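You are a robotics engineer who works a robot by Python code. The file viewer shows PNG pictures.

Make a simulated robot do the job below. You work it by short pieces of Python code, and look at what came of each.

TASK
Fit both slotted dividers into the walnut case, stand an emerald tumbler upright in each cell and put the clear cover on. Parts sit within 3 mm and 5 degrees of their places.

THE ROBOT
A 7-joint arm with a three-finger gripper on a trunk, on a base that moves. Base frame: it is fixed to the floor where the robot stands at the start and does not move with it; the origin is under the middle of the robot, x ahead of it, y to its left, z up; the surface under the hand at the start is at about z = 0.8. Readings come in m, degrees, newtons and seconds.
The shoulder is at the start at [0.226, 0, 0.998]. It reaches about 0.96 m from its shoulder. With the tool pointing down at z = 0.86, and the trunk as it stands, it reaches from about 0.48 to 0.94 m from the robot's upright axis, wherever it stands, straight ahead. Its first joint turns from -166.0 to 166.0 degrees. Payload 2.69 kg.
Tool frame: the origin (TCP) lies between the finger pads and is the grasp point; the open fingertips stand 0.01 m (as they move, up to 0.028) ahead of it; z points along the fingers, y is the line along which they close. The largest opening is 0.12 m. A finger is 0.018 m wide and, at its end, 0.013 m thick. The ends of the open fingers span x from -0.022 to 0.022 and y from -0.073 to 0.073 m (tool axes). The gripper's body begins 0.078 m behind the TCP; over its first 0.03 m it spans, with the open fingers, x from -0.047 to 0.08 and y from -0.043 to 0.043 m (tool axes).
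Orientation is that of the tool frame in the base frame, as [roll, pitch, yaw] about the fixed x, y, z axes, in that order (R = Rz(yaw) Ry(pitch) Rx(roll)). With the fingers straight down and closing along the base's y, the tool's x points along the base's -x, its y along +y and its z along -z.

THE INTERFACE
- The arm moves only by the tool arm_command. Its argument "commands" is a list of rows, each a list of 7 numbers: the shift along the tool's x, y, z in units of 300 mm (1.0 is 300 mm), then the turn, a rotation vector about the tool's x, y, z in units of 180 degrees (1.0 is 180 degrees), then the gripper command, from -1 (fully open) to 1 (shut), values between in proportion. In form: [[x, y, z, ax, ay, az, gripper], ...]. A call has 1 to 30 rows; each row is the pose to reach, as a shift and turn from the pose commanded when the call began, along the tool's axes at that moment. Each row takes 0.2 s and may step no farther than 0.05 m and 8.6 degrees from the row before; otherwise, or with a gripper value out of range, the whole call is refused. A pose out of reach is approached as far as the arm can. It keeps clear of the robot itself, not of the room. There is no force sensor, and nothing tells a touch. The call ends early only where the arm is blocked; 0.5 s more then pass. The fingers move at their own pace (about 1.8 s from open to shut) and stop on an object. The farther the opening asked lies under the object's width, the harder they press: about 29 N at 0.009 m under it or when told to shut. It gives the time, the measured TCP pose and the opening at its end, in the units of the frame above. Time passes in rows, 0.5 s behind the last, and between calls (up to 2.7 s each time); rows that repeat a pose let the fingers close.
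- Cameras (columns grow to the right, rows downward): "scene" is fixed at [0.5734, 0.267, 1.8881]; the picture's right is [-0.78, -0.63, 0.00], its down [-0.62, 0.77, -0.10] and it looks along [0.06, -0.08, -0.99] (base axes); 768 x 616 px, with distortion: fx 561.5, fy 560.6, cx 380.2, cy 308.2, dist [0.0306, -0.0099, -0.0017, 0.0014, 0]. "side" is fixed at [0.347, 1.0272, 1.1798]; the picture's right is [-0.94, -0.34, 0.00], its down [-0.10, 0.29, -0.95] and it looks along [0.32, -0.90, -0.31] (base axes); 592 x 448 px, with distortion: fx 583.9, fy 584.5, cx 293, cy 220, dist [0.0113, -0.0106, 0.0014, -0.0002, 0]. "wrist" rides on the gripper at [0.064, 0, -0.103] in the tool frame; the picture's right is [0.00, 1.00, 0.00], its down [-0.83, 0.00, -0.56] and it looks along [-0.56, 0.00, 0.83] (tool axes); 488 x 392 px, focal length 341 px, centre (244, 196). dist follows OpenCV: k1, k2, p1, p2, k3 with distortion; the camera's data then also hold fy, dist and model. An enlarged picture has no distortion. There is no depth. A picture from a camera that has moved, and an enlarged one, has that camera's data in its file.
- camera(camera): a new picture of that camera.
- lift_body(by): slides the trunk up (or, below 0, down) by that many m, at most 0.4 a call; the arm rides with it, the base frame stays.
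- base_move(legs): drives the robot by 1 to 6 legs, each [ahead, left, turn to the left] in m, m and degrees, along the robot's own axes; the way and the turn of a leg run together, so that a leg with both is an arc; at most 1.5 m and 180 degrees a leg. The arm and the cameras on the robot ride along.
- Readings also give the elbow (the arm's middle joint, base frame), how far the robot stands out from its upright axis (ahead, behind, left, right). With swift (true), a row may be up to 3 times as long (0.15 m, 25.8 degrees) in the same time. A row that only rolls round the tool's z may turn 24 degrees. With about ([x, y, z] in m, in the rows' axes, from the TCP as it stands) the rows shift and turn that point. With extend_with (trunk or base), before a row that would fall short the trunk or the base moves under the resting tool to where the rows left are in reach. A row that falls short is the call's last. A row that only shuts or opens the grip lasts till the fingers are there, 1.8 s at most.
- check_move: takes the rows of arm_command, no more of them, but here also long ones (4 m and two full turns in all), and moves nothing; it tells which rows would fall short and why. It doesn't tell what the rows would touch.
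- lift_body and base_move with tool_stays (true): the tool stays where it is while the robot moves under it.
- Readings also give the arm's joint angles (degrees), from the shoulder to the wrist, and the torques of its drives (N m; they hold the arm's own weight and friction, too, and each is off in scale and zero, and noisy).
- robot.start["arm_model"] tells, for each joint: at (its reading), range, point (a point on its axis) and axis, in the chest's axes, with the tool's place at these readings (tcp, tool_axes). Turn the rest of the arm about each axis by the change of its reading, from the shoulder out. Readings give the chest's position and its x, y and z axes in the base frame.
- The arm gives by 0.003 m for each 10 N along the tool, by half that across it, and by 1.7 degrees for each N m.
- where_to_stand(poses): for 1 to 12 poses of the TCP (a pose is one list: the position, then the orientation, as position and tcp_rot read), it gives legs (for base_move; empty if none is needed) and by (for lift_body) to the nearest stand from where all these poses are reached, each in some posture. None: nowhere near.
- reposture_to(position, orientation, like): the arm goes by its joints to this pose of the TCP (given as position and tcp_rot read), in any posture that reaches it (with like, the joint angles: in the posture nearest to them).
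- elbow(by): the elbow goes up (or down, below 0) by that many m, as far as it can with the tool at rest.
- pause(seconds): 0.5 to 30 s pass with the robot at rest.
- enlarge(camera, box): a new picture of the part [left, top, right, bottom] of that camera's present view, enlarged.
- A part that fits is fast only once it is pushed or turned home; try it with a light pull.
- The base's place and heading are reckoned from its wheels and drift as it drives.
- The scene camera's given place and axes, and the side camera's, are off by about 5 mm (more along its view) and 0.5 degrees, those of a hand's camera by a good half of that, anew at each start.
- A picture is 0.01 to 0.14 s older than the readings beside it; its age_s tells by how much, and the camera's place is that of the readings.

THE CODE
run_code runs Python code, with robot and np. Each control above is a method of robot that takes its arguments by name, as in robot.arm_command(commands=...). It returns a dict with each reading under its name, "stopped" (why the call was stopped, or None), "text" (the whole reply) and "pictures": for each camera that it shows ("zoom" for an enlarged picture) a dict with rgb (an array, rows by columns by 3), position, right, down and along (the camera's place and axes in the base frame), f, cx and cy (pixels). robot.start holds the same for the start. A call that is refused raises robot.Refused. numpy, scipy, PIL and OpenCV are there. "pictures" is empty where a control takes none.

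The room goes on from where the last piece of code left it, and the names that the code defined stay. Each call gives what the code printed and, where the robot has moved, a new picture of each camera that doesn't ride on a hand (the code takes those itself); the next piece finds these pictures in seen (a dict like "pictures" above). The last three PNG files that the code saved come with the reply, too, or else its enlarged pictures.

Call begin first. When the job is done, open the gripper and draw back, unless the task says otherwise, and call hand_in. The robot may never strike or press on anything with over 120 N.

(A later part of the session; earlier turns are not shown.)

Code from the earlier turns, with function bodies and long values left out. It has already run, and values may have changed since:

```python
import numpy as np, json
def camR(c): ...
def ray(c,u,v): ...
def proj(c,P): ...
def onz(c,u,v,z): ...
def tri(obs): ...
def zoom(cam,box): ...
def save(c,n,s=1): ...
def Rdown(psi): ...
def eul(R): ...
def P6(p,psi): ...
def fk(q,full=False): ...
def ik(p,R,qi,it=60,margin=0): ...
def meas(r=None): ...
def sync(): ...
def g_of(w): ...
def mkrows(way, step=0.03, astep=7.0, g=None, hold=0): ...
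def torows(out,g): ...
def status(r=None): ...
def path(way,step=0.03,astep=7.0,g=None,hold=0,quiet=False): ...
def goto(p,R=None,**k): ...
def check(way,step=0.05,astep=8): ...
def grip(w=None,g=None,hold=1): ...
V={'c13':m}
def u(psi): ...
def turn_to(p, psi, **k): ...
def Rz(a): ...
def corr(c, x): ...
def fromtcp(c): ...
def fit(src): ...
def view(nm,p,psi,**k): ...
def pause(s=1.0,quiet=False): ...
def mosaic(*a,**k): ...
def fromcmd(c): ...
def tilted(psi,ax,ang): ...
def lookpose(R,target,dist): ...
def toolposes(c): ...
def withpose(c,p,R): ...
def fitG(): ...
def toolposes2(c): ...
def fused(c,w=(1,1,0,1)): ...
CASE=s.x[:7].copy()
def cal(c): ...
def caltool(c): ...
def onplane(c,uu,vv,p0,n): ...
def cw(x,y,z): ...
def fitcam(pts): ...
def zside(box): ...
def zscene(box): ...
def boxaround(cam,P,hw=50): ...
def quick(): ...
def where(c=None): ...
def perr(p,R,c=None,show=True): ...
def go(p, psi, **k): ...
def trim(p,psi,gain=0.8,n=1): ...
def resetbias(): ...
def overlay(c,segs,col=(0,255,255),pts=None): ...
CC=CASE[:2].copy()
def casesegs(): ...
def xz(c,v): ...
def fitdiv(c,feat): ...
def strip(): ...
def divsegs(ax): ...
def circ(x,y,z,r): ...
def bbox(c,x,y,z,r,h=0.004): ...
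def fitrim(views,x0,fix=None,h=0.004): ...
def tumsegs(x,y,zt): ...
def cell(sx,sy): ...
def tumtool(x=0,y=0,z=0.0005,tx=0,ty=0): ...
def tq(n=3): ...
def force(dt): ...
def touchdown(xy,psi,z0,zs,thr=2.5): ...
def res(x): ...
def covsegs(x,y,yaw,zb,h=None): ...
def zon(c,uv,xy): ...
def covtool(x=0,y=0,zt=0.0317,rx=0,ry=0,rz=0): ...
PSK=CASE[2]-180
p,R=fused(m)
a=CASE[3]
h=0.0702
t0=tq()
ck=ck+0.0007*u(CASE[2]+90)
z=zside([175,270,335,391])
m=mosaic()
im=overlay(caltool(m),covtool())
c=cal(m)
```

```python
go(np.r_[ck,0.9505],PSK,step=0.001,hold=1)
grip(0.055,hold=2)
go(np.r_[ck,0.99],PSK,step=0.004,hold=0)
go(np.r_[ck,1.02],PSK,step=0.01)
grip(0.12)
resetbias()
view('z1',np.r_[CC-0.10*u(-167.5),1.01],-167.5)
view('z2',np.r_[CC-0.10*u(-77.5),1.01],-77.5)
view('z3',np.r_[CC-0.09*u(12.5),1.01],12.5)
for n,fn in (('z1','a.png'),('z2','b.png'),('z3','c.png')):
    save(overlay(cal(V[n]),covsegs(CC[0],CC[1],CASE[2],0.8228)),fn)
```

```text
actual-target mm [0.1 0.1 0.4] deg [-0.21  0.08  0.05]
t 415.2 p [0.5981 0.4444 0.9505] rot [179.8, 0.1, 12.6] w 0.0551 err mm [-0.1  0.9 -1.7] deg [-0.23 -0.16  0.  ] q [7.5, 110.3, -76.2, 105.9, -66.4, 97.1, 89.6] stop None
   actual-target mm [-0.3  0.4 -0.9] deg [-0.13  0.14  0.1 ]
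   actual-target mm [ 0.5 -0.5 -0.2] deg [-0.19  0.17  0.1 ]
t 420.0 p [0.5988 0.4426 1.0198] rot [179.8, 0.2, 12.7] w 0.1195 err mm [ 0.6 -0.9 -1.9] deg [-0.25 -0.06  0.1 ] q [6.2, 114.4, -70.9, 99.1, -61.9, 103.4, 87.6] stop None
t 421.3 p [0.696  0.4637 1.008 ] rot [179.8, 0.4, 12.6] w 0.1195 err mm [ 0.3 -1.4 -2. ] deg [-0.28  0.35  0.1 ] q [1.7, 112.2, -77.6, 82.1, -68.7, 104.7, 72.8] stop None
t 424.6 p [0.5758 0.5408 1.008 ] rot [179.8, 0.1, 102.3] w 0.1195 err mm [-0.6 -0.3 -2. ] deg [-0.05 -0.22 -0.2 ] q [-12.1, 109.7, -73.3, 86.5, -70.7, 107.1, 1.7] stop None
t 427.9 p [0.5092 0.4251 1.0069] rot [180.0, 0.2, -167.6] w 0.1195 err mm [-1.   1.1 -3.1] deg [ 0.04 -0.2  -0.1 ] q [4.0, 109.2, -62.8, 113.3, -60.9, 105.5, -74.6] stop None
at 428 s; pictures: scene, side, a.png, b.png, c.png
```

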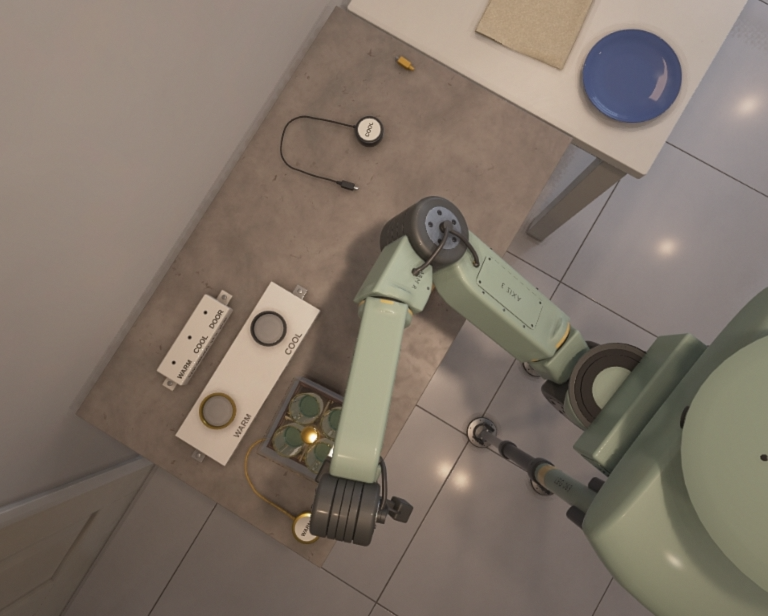

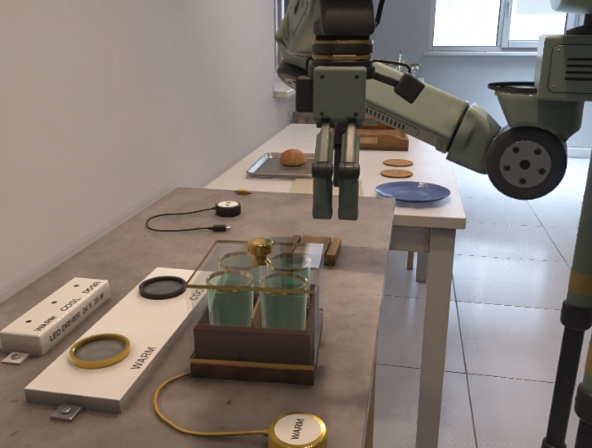

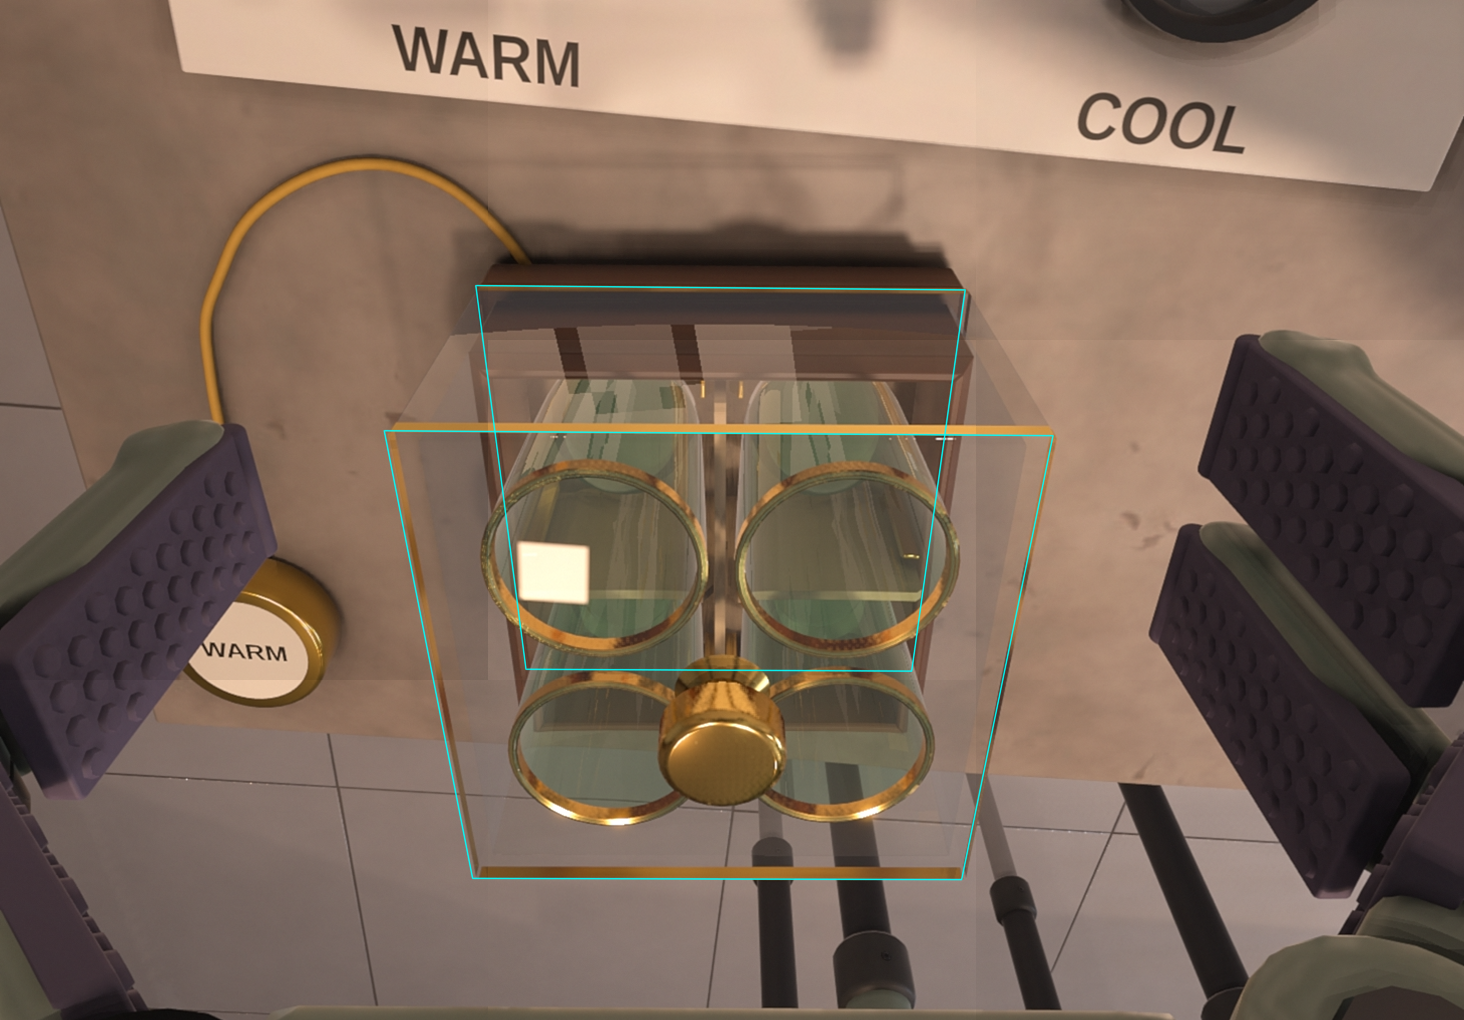

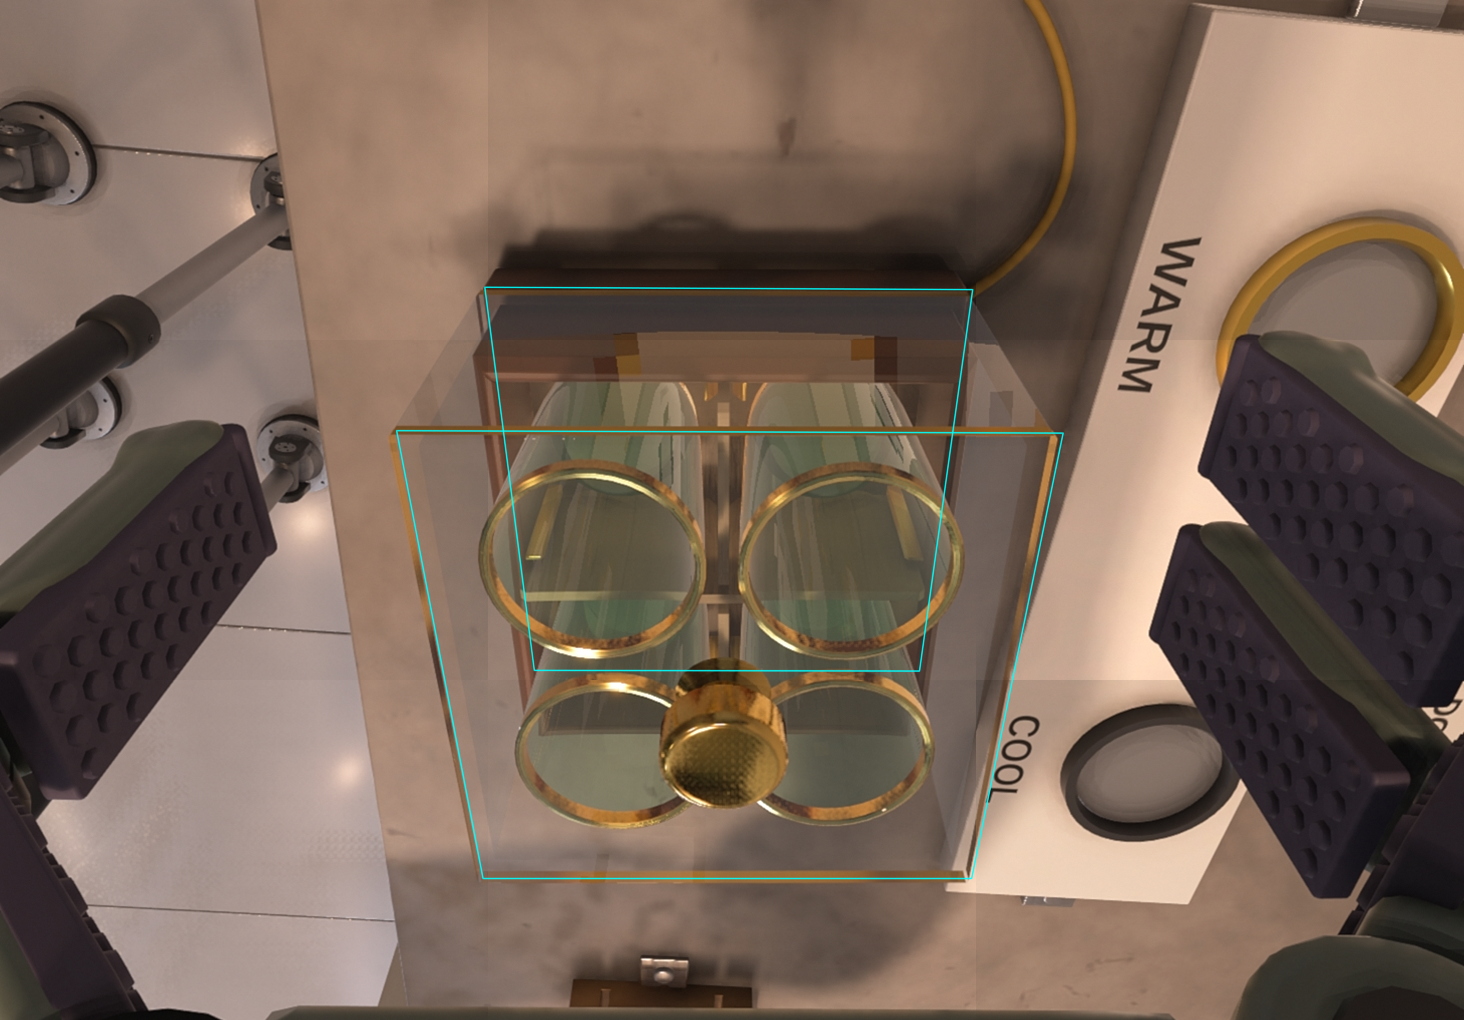

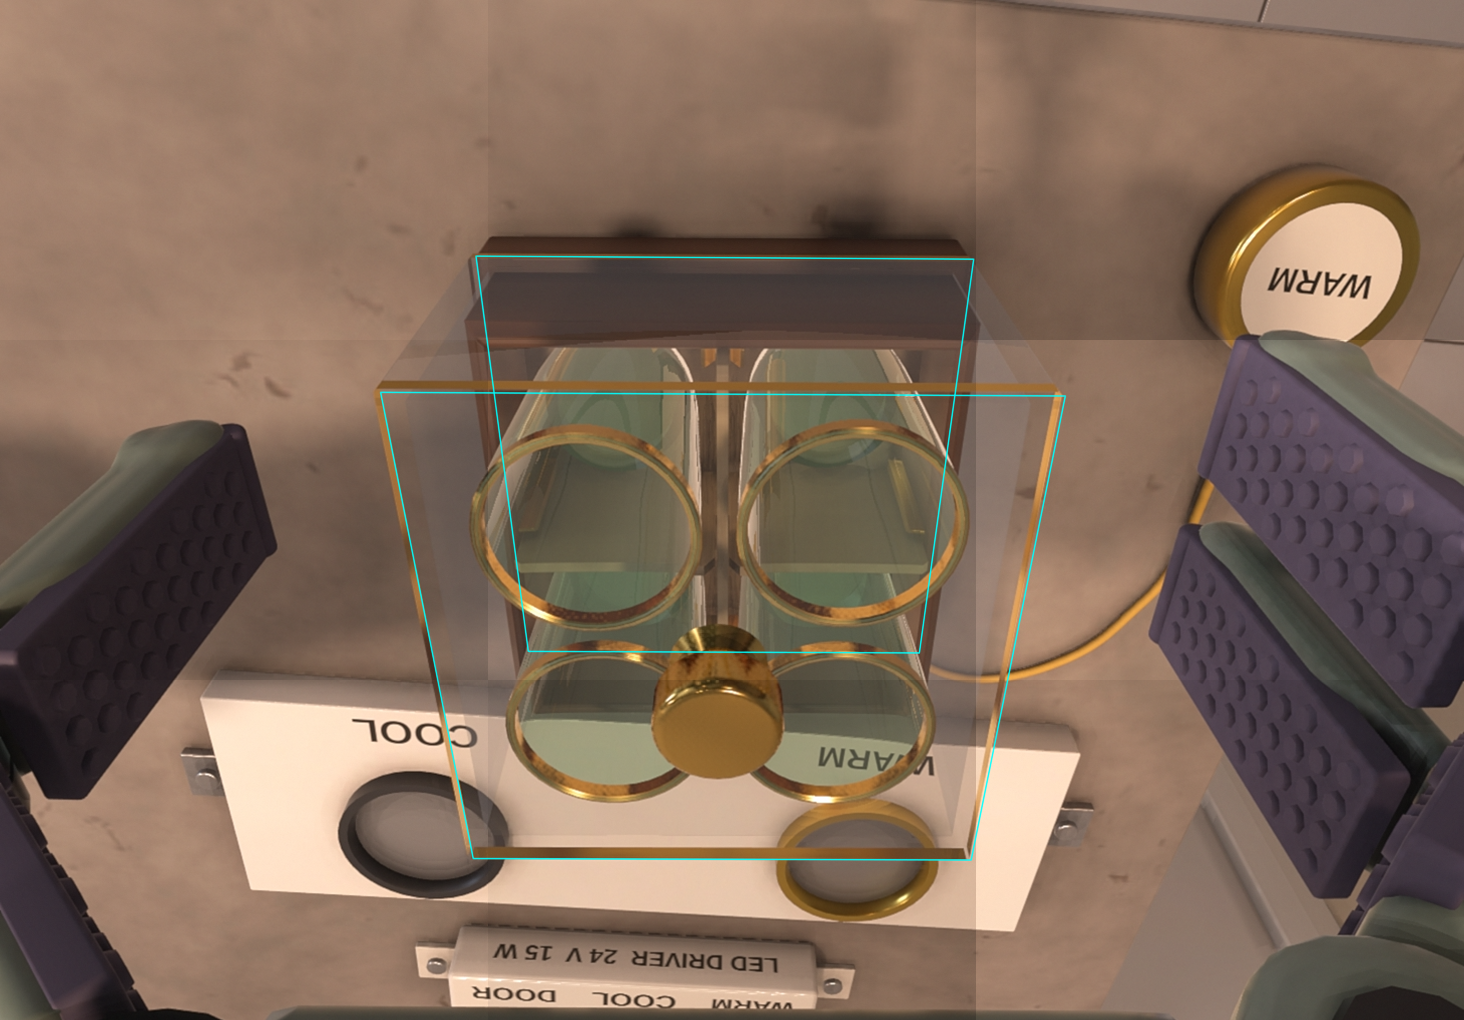

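```python
turn_to((0.62,0.12,1.04),0)
pause(2.0)
save(zside([165,225,345,395]),'a.png',2)
save(zscene([240,350,400,500]),'b.png',1.3)
```

```text
t 430.7 p [0.6183 0.1208 1.04  ] rot [-179.8, -0.1, -180.0] w 0.1195 err mm [-1.7  0.8  0. ] deg [-0.2  0.1  0. ] q [62.6, 108.9, -52.6, 120.4, -52.8, 109.6, -109.3] stop None
t 432.7 p [0.6184 0.1209 1.0397] rot [-179.7, -0.1, -180.0] w 0.1195 err mm [-1.6  0.9 -0.3] deg [-0.3  0.1  0. ] q [62.5, 108.9, -52.6, 120.4, -52.8, 109.6, -109.3] stop None
at 433 s; pictures: scene, side, a.png, b.png
```

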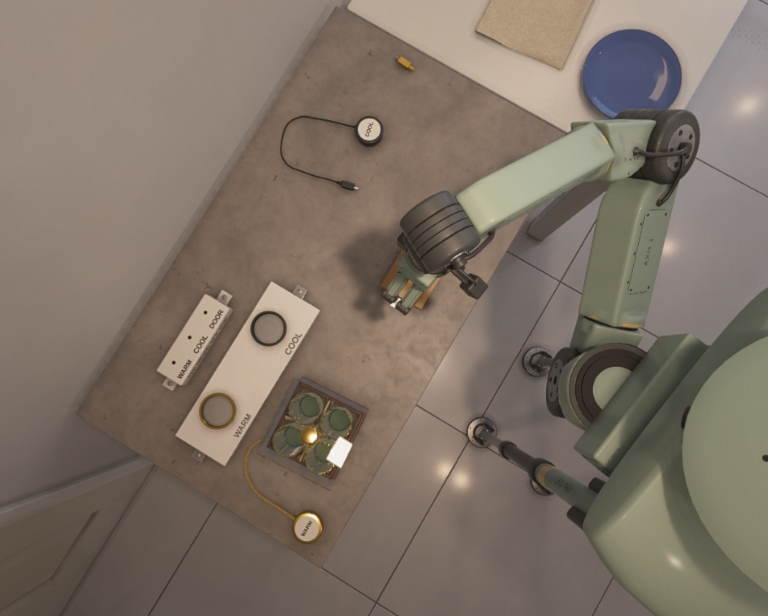

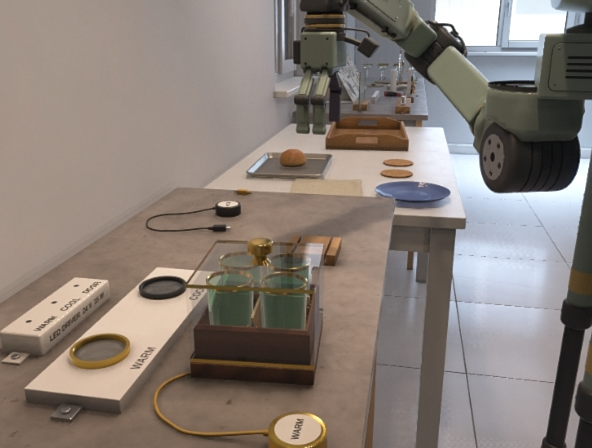

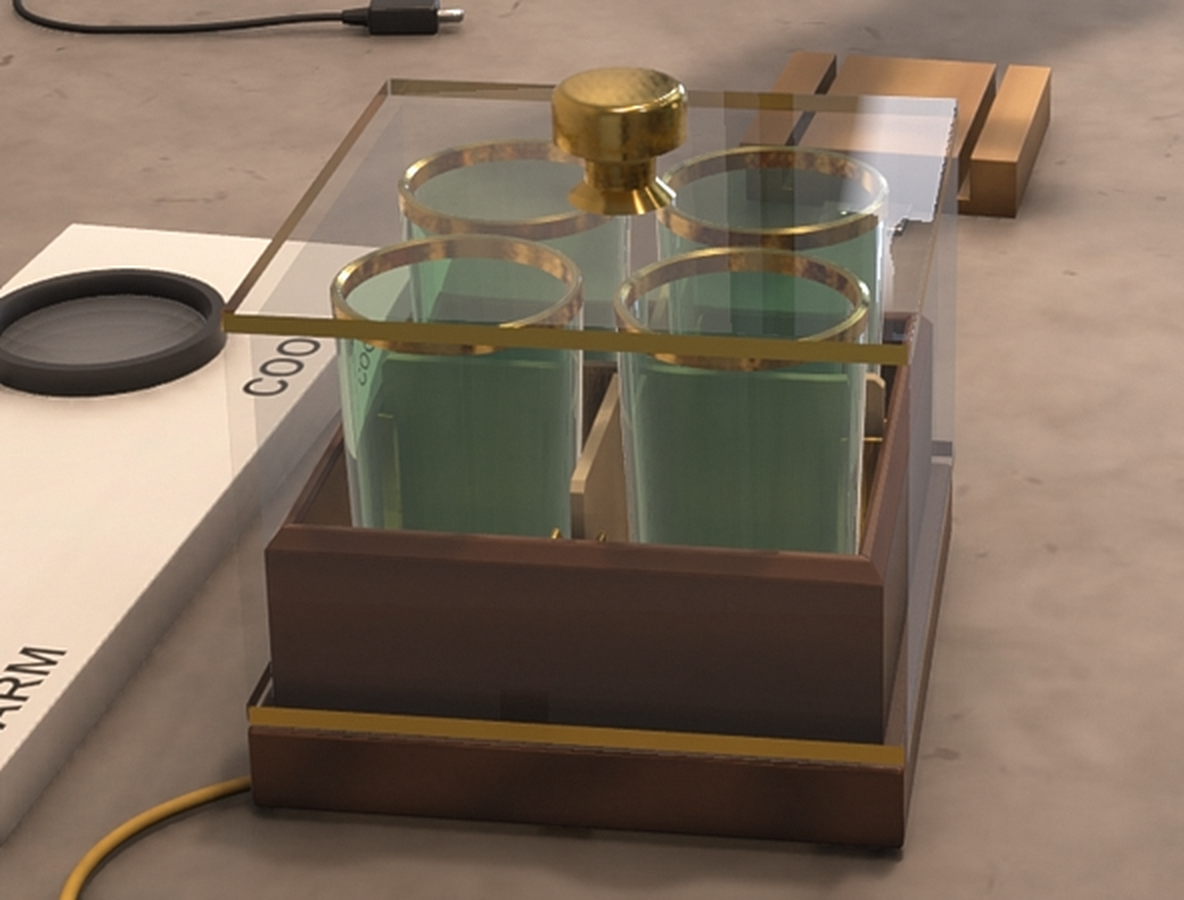

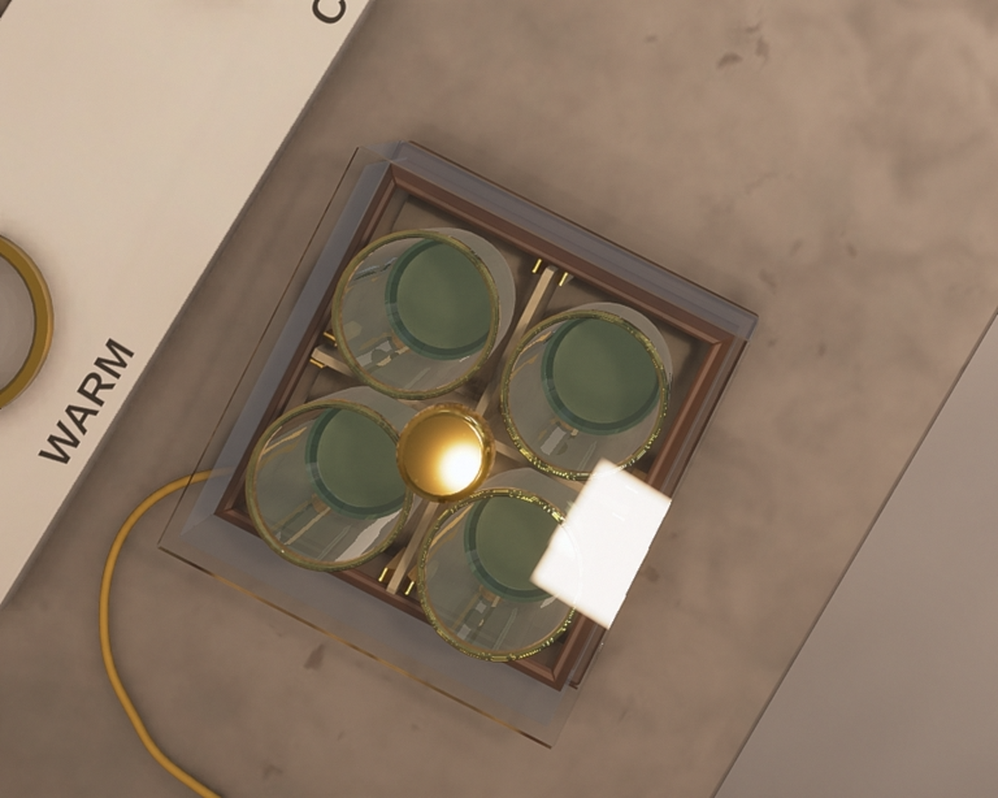

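Request:
hand_in()

```text
Handed in.
```

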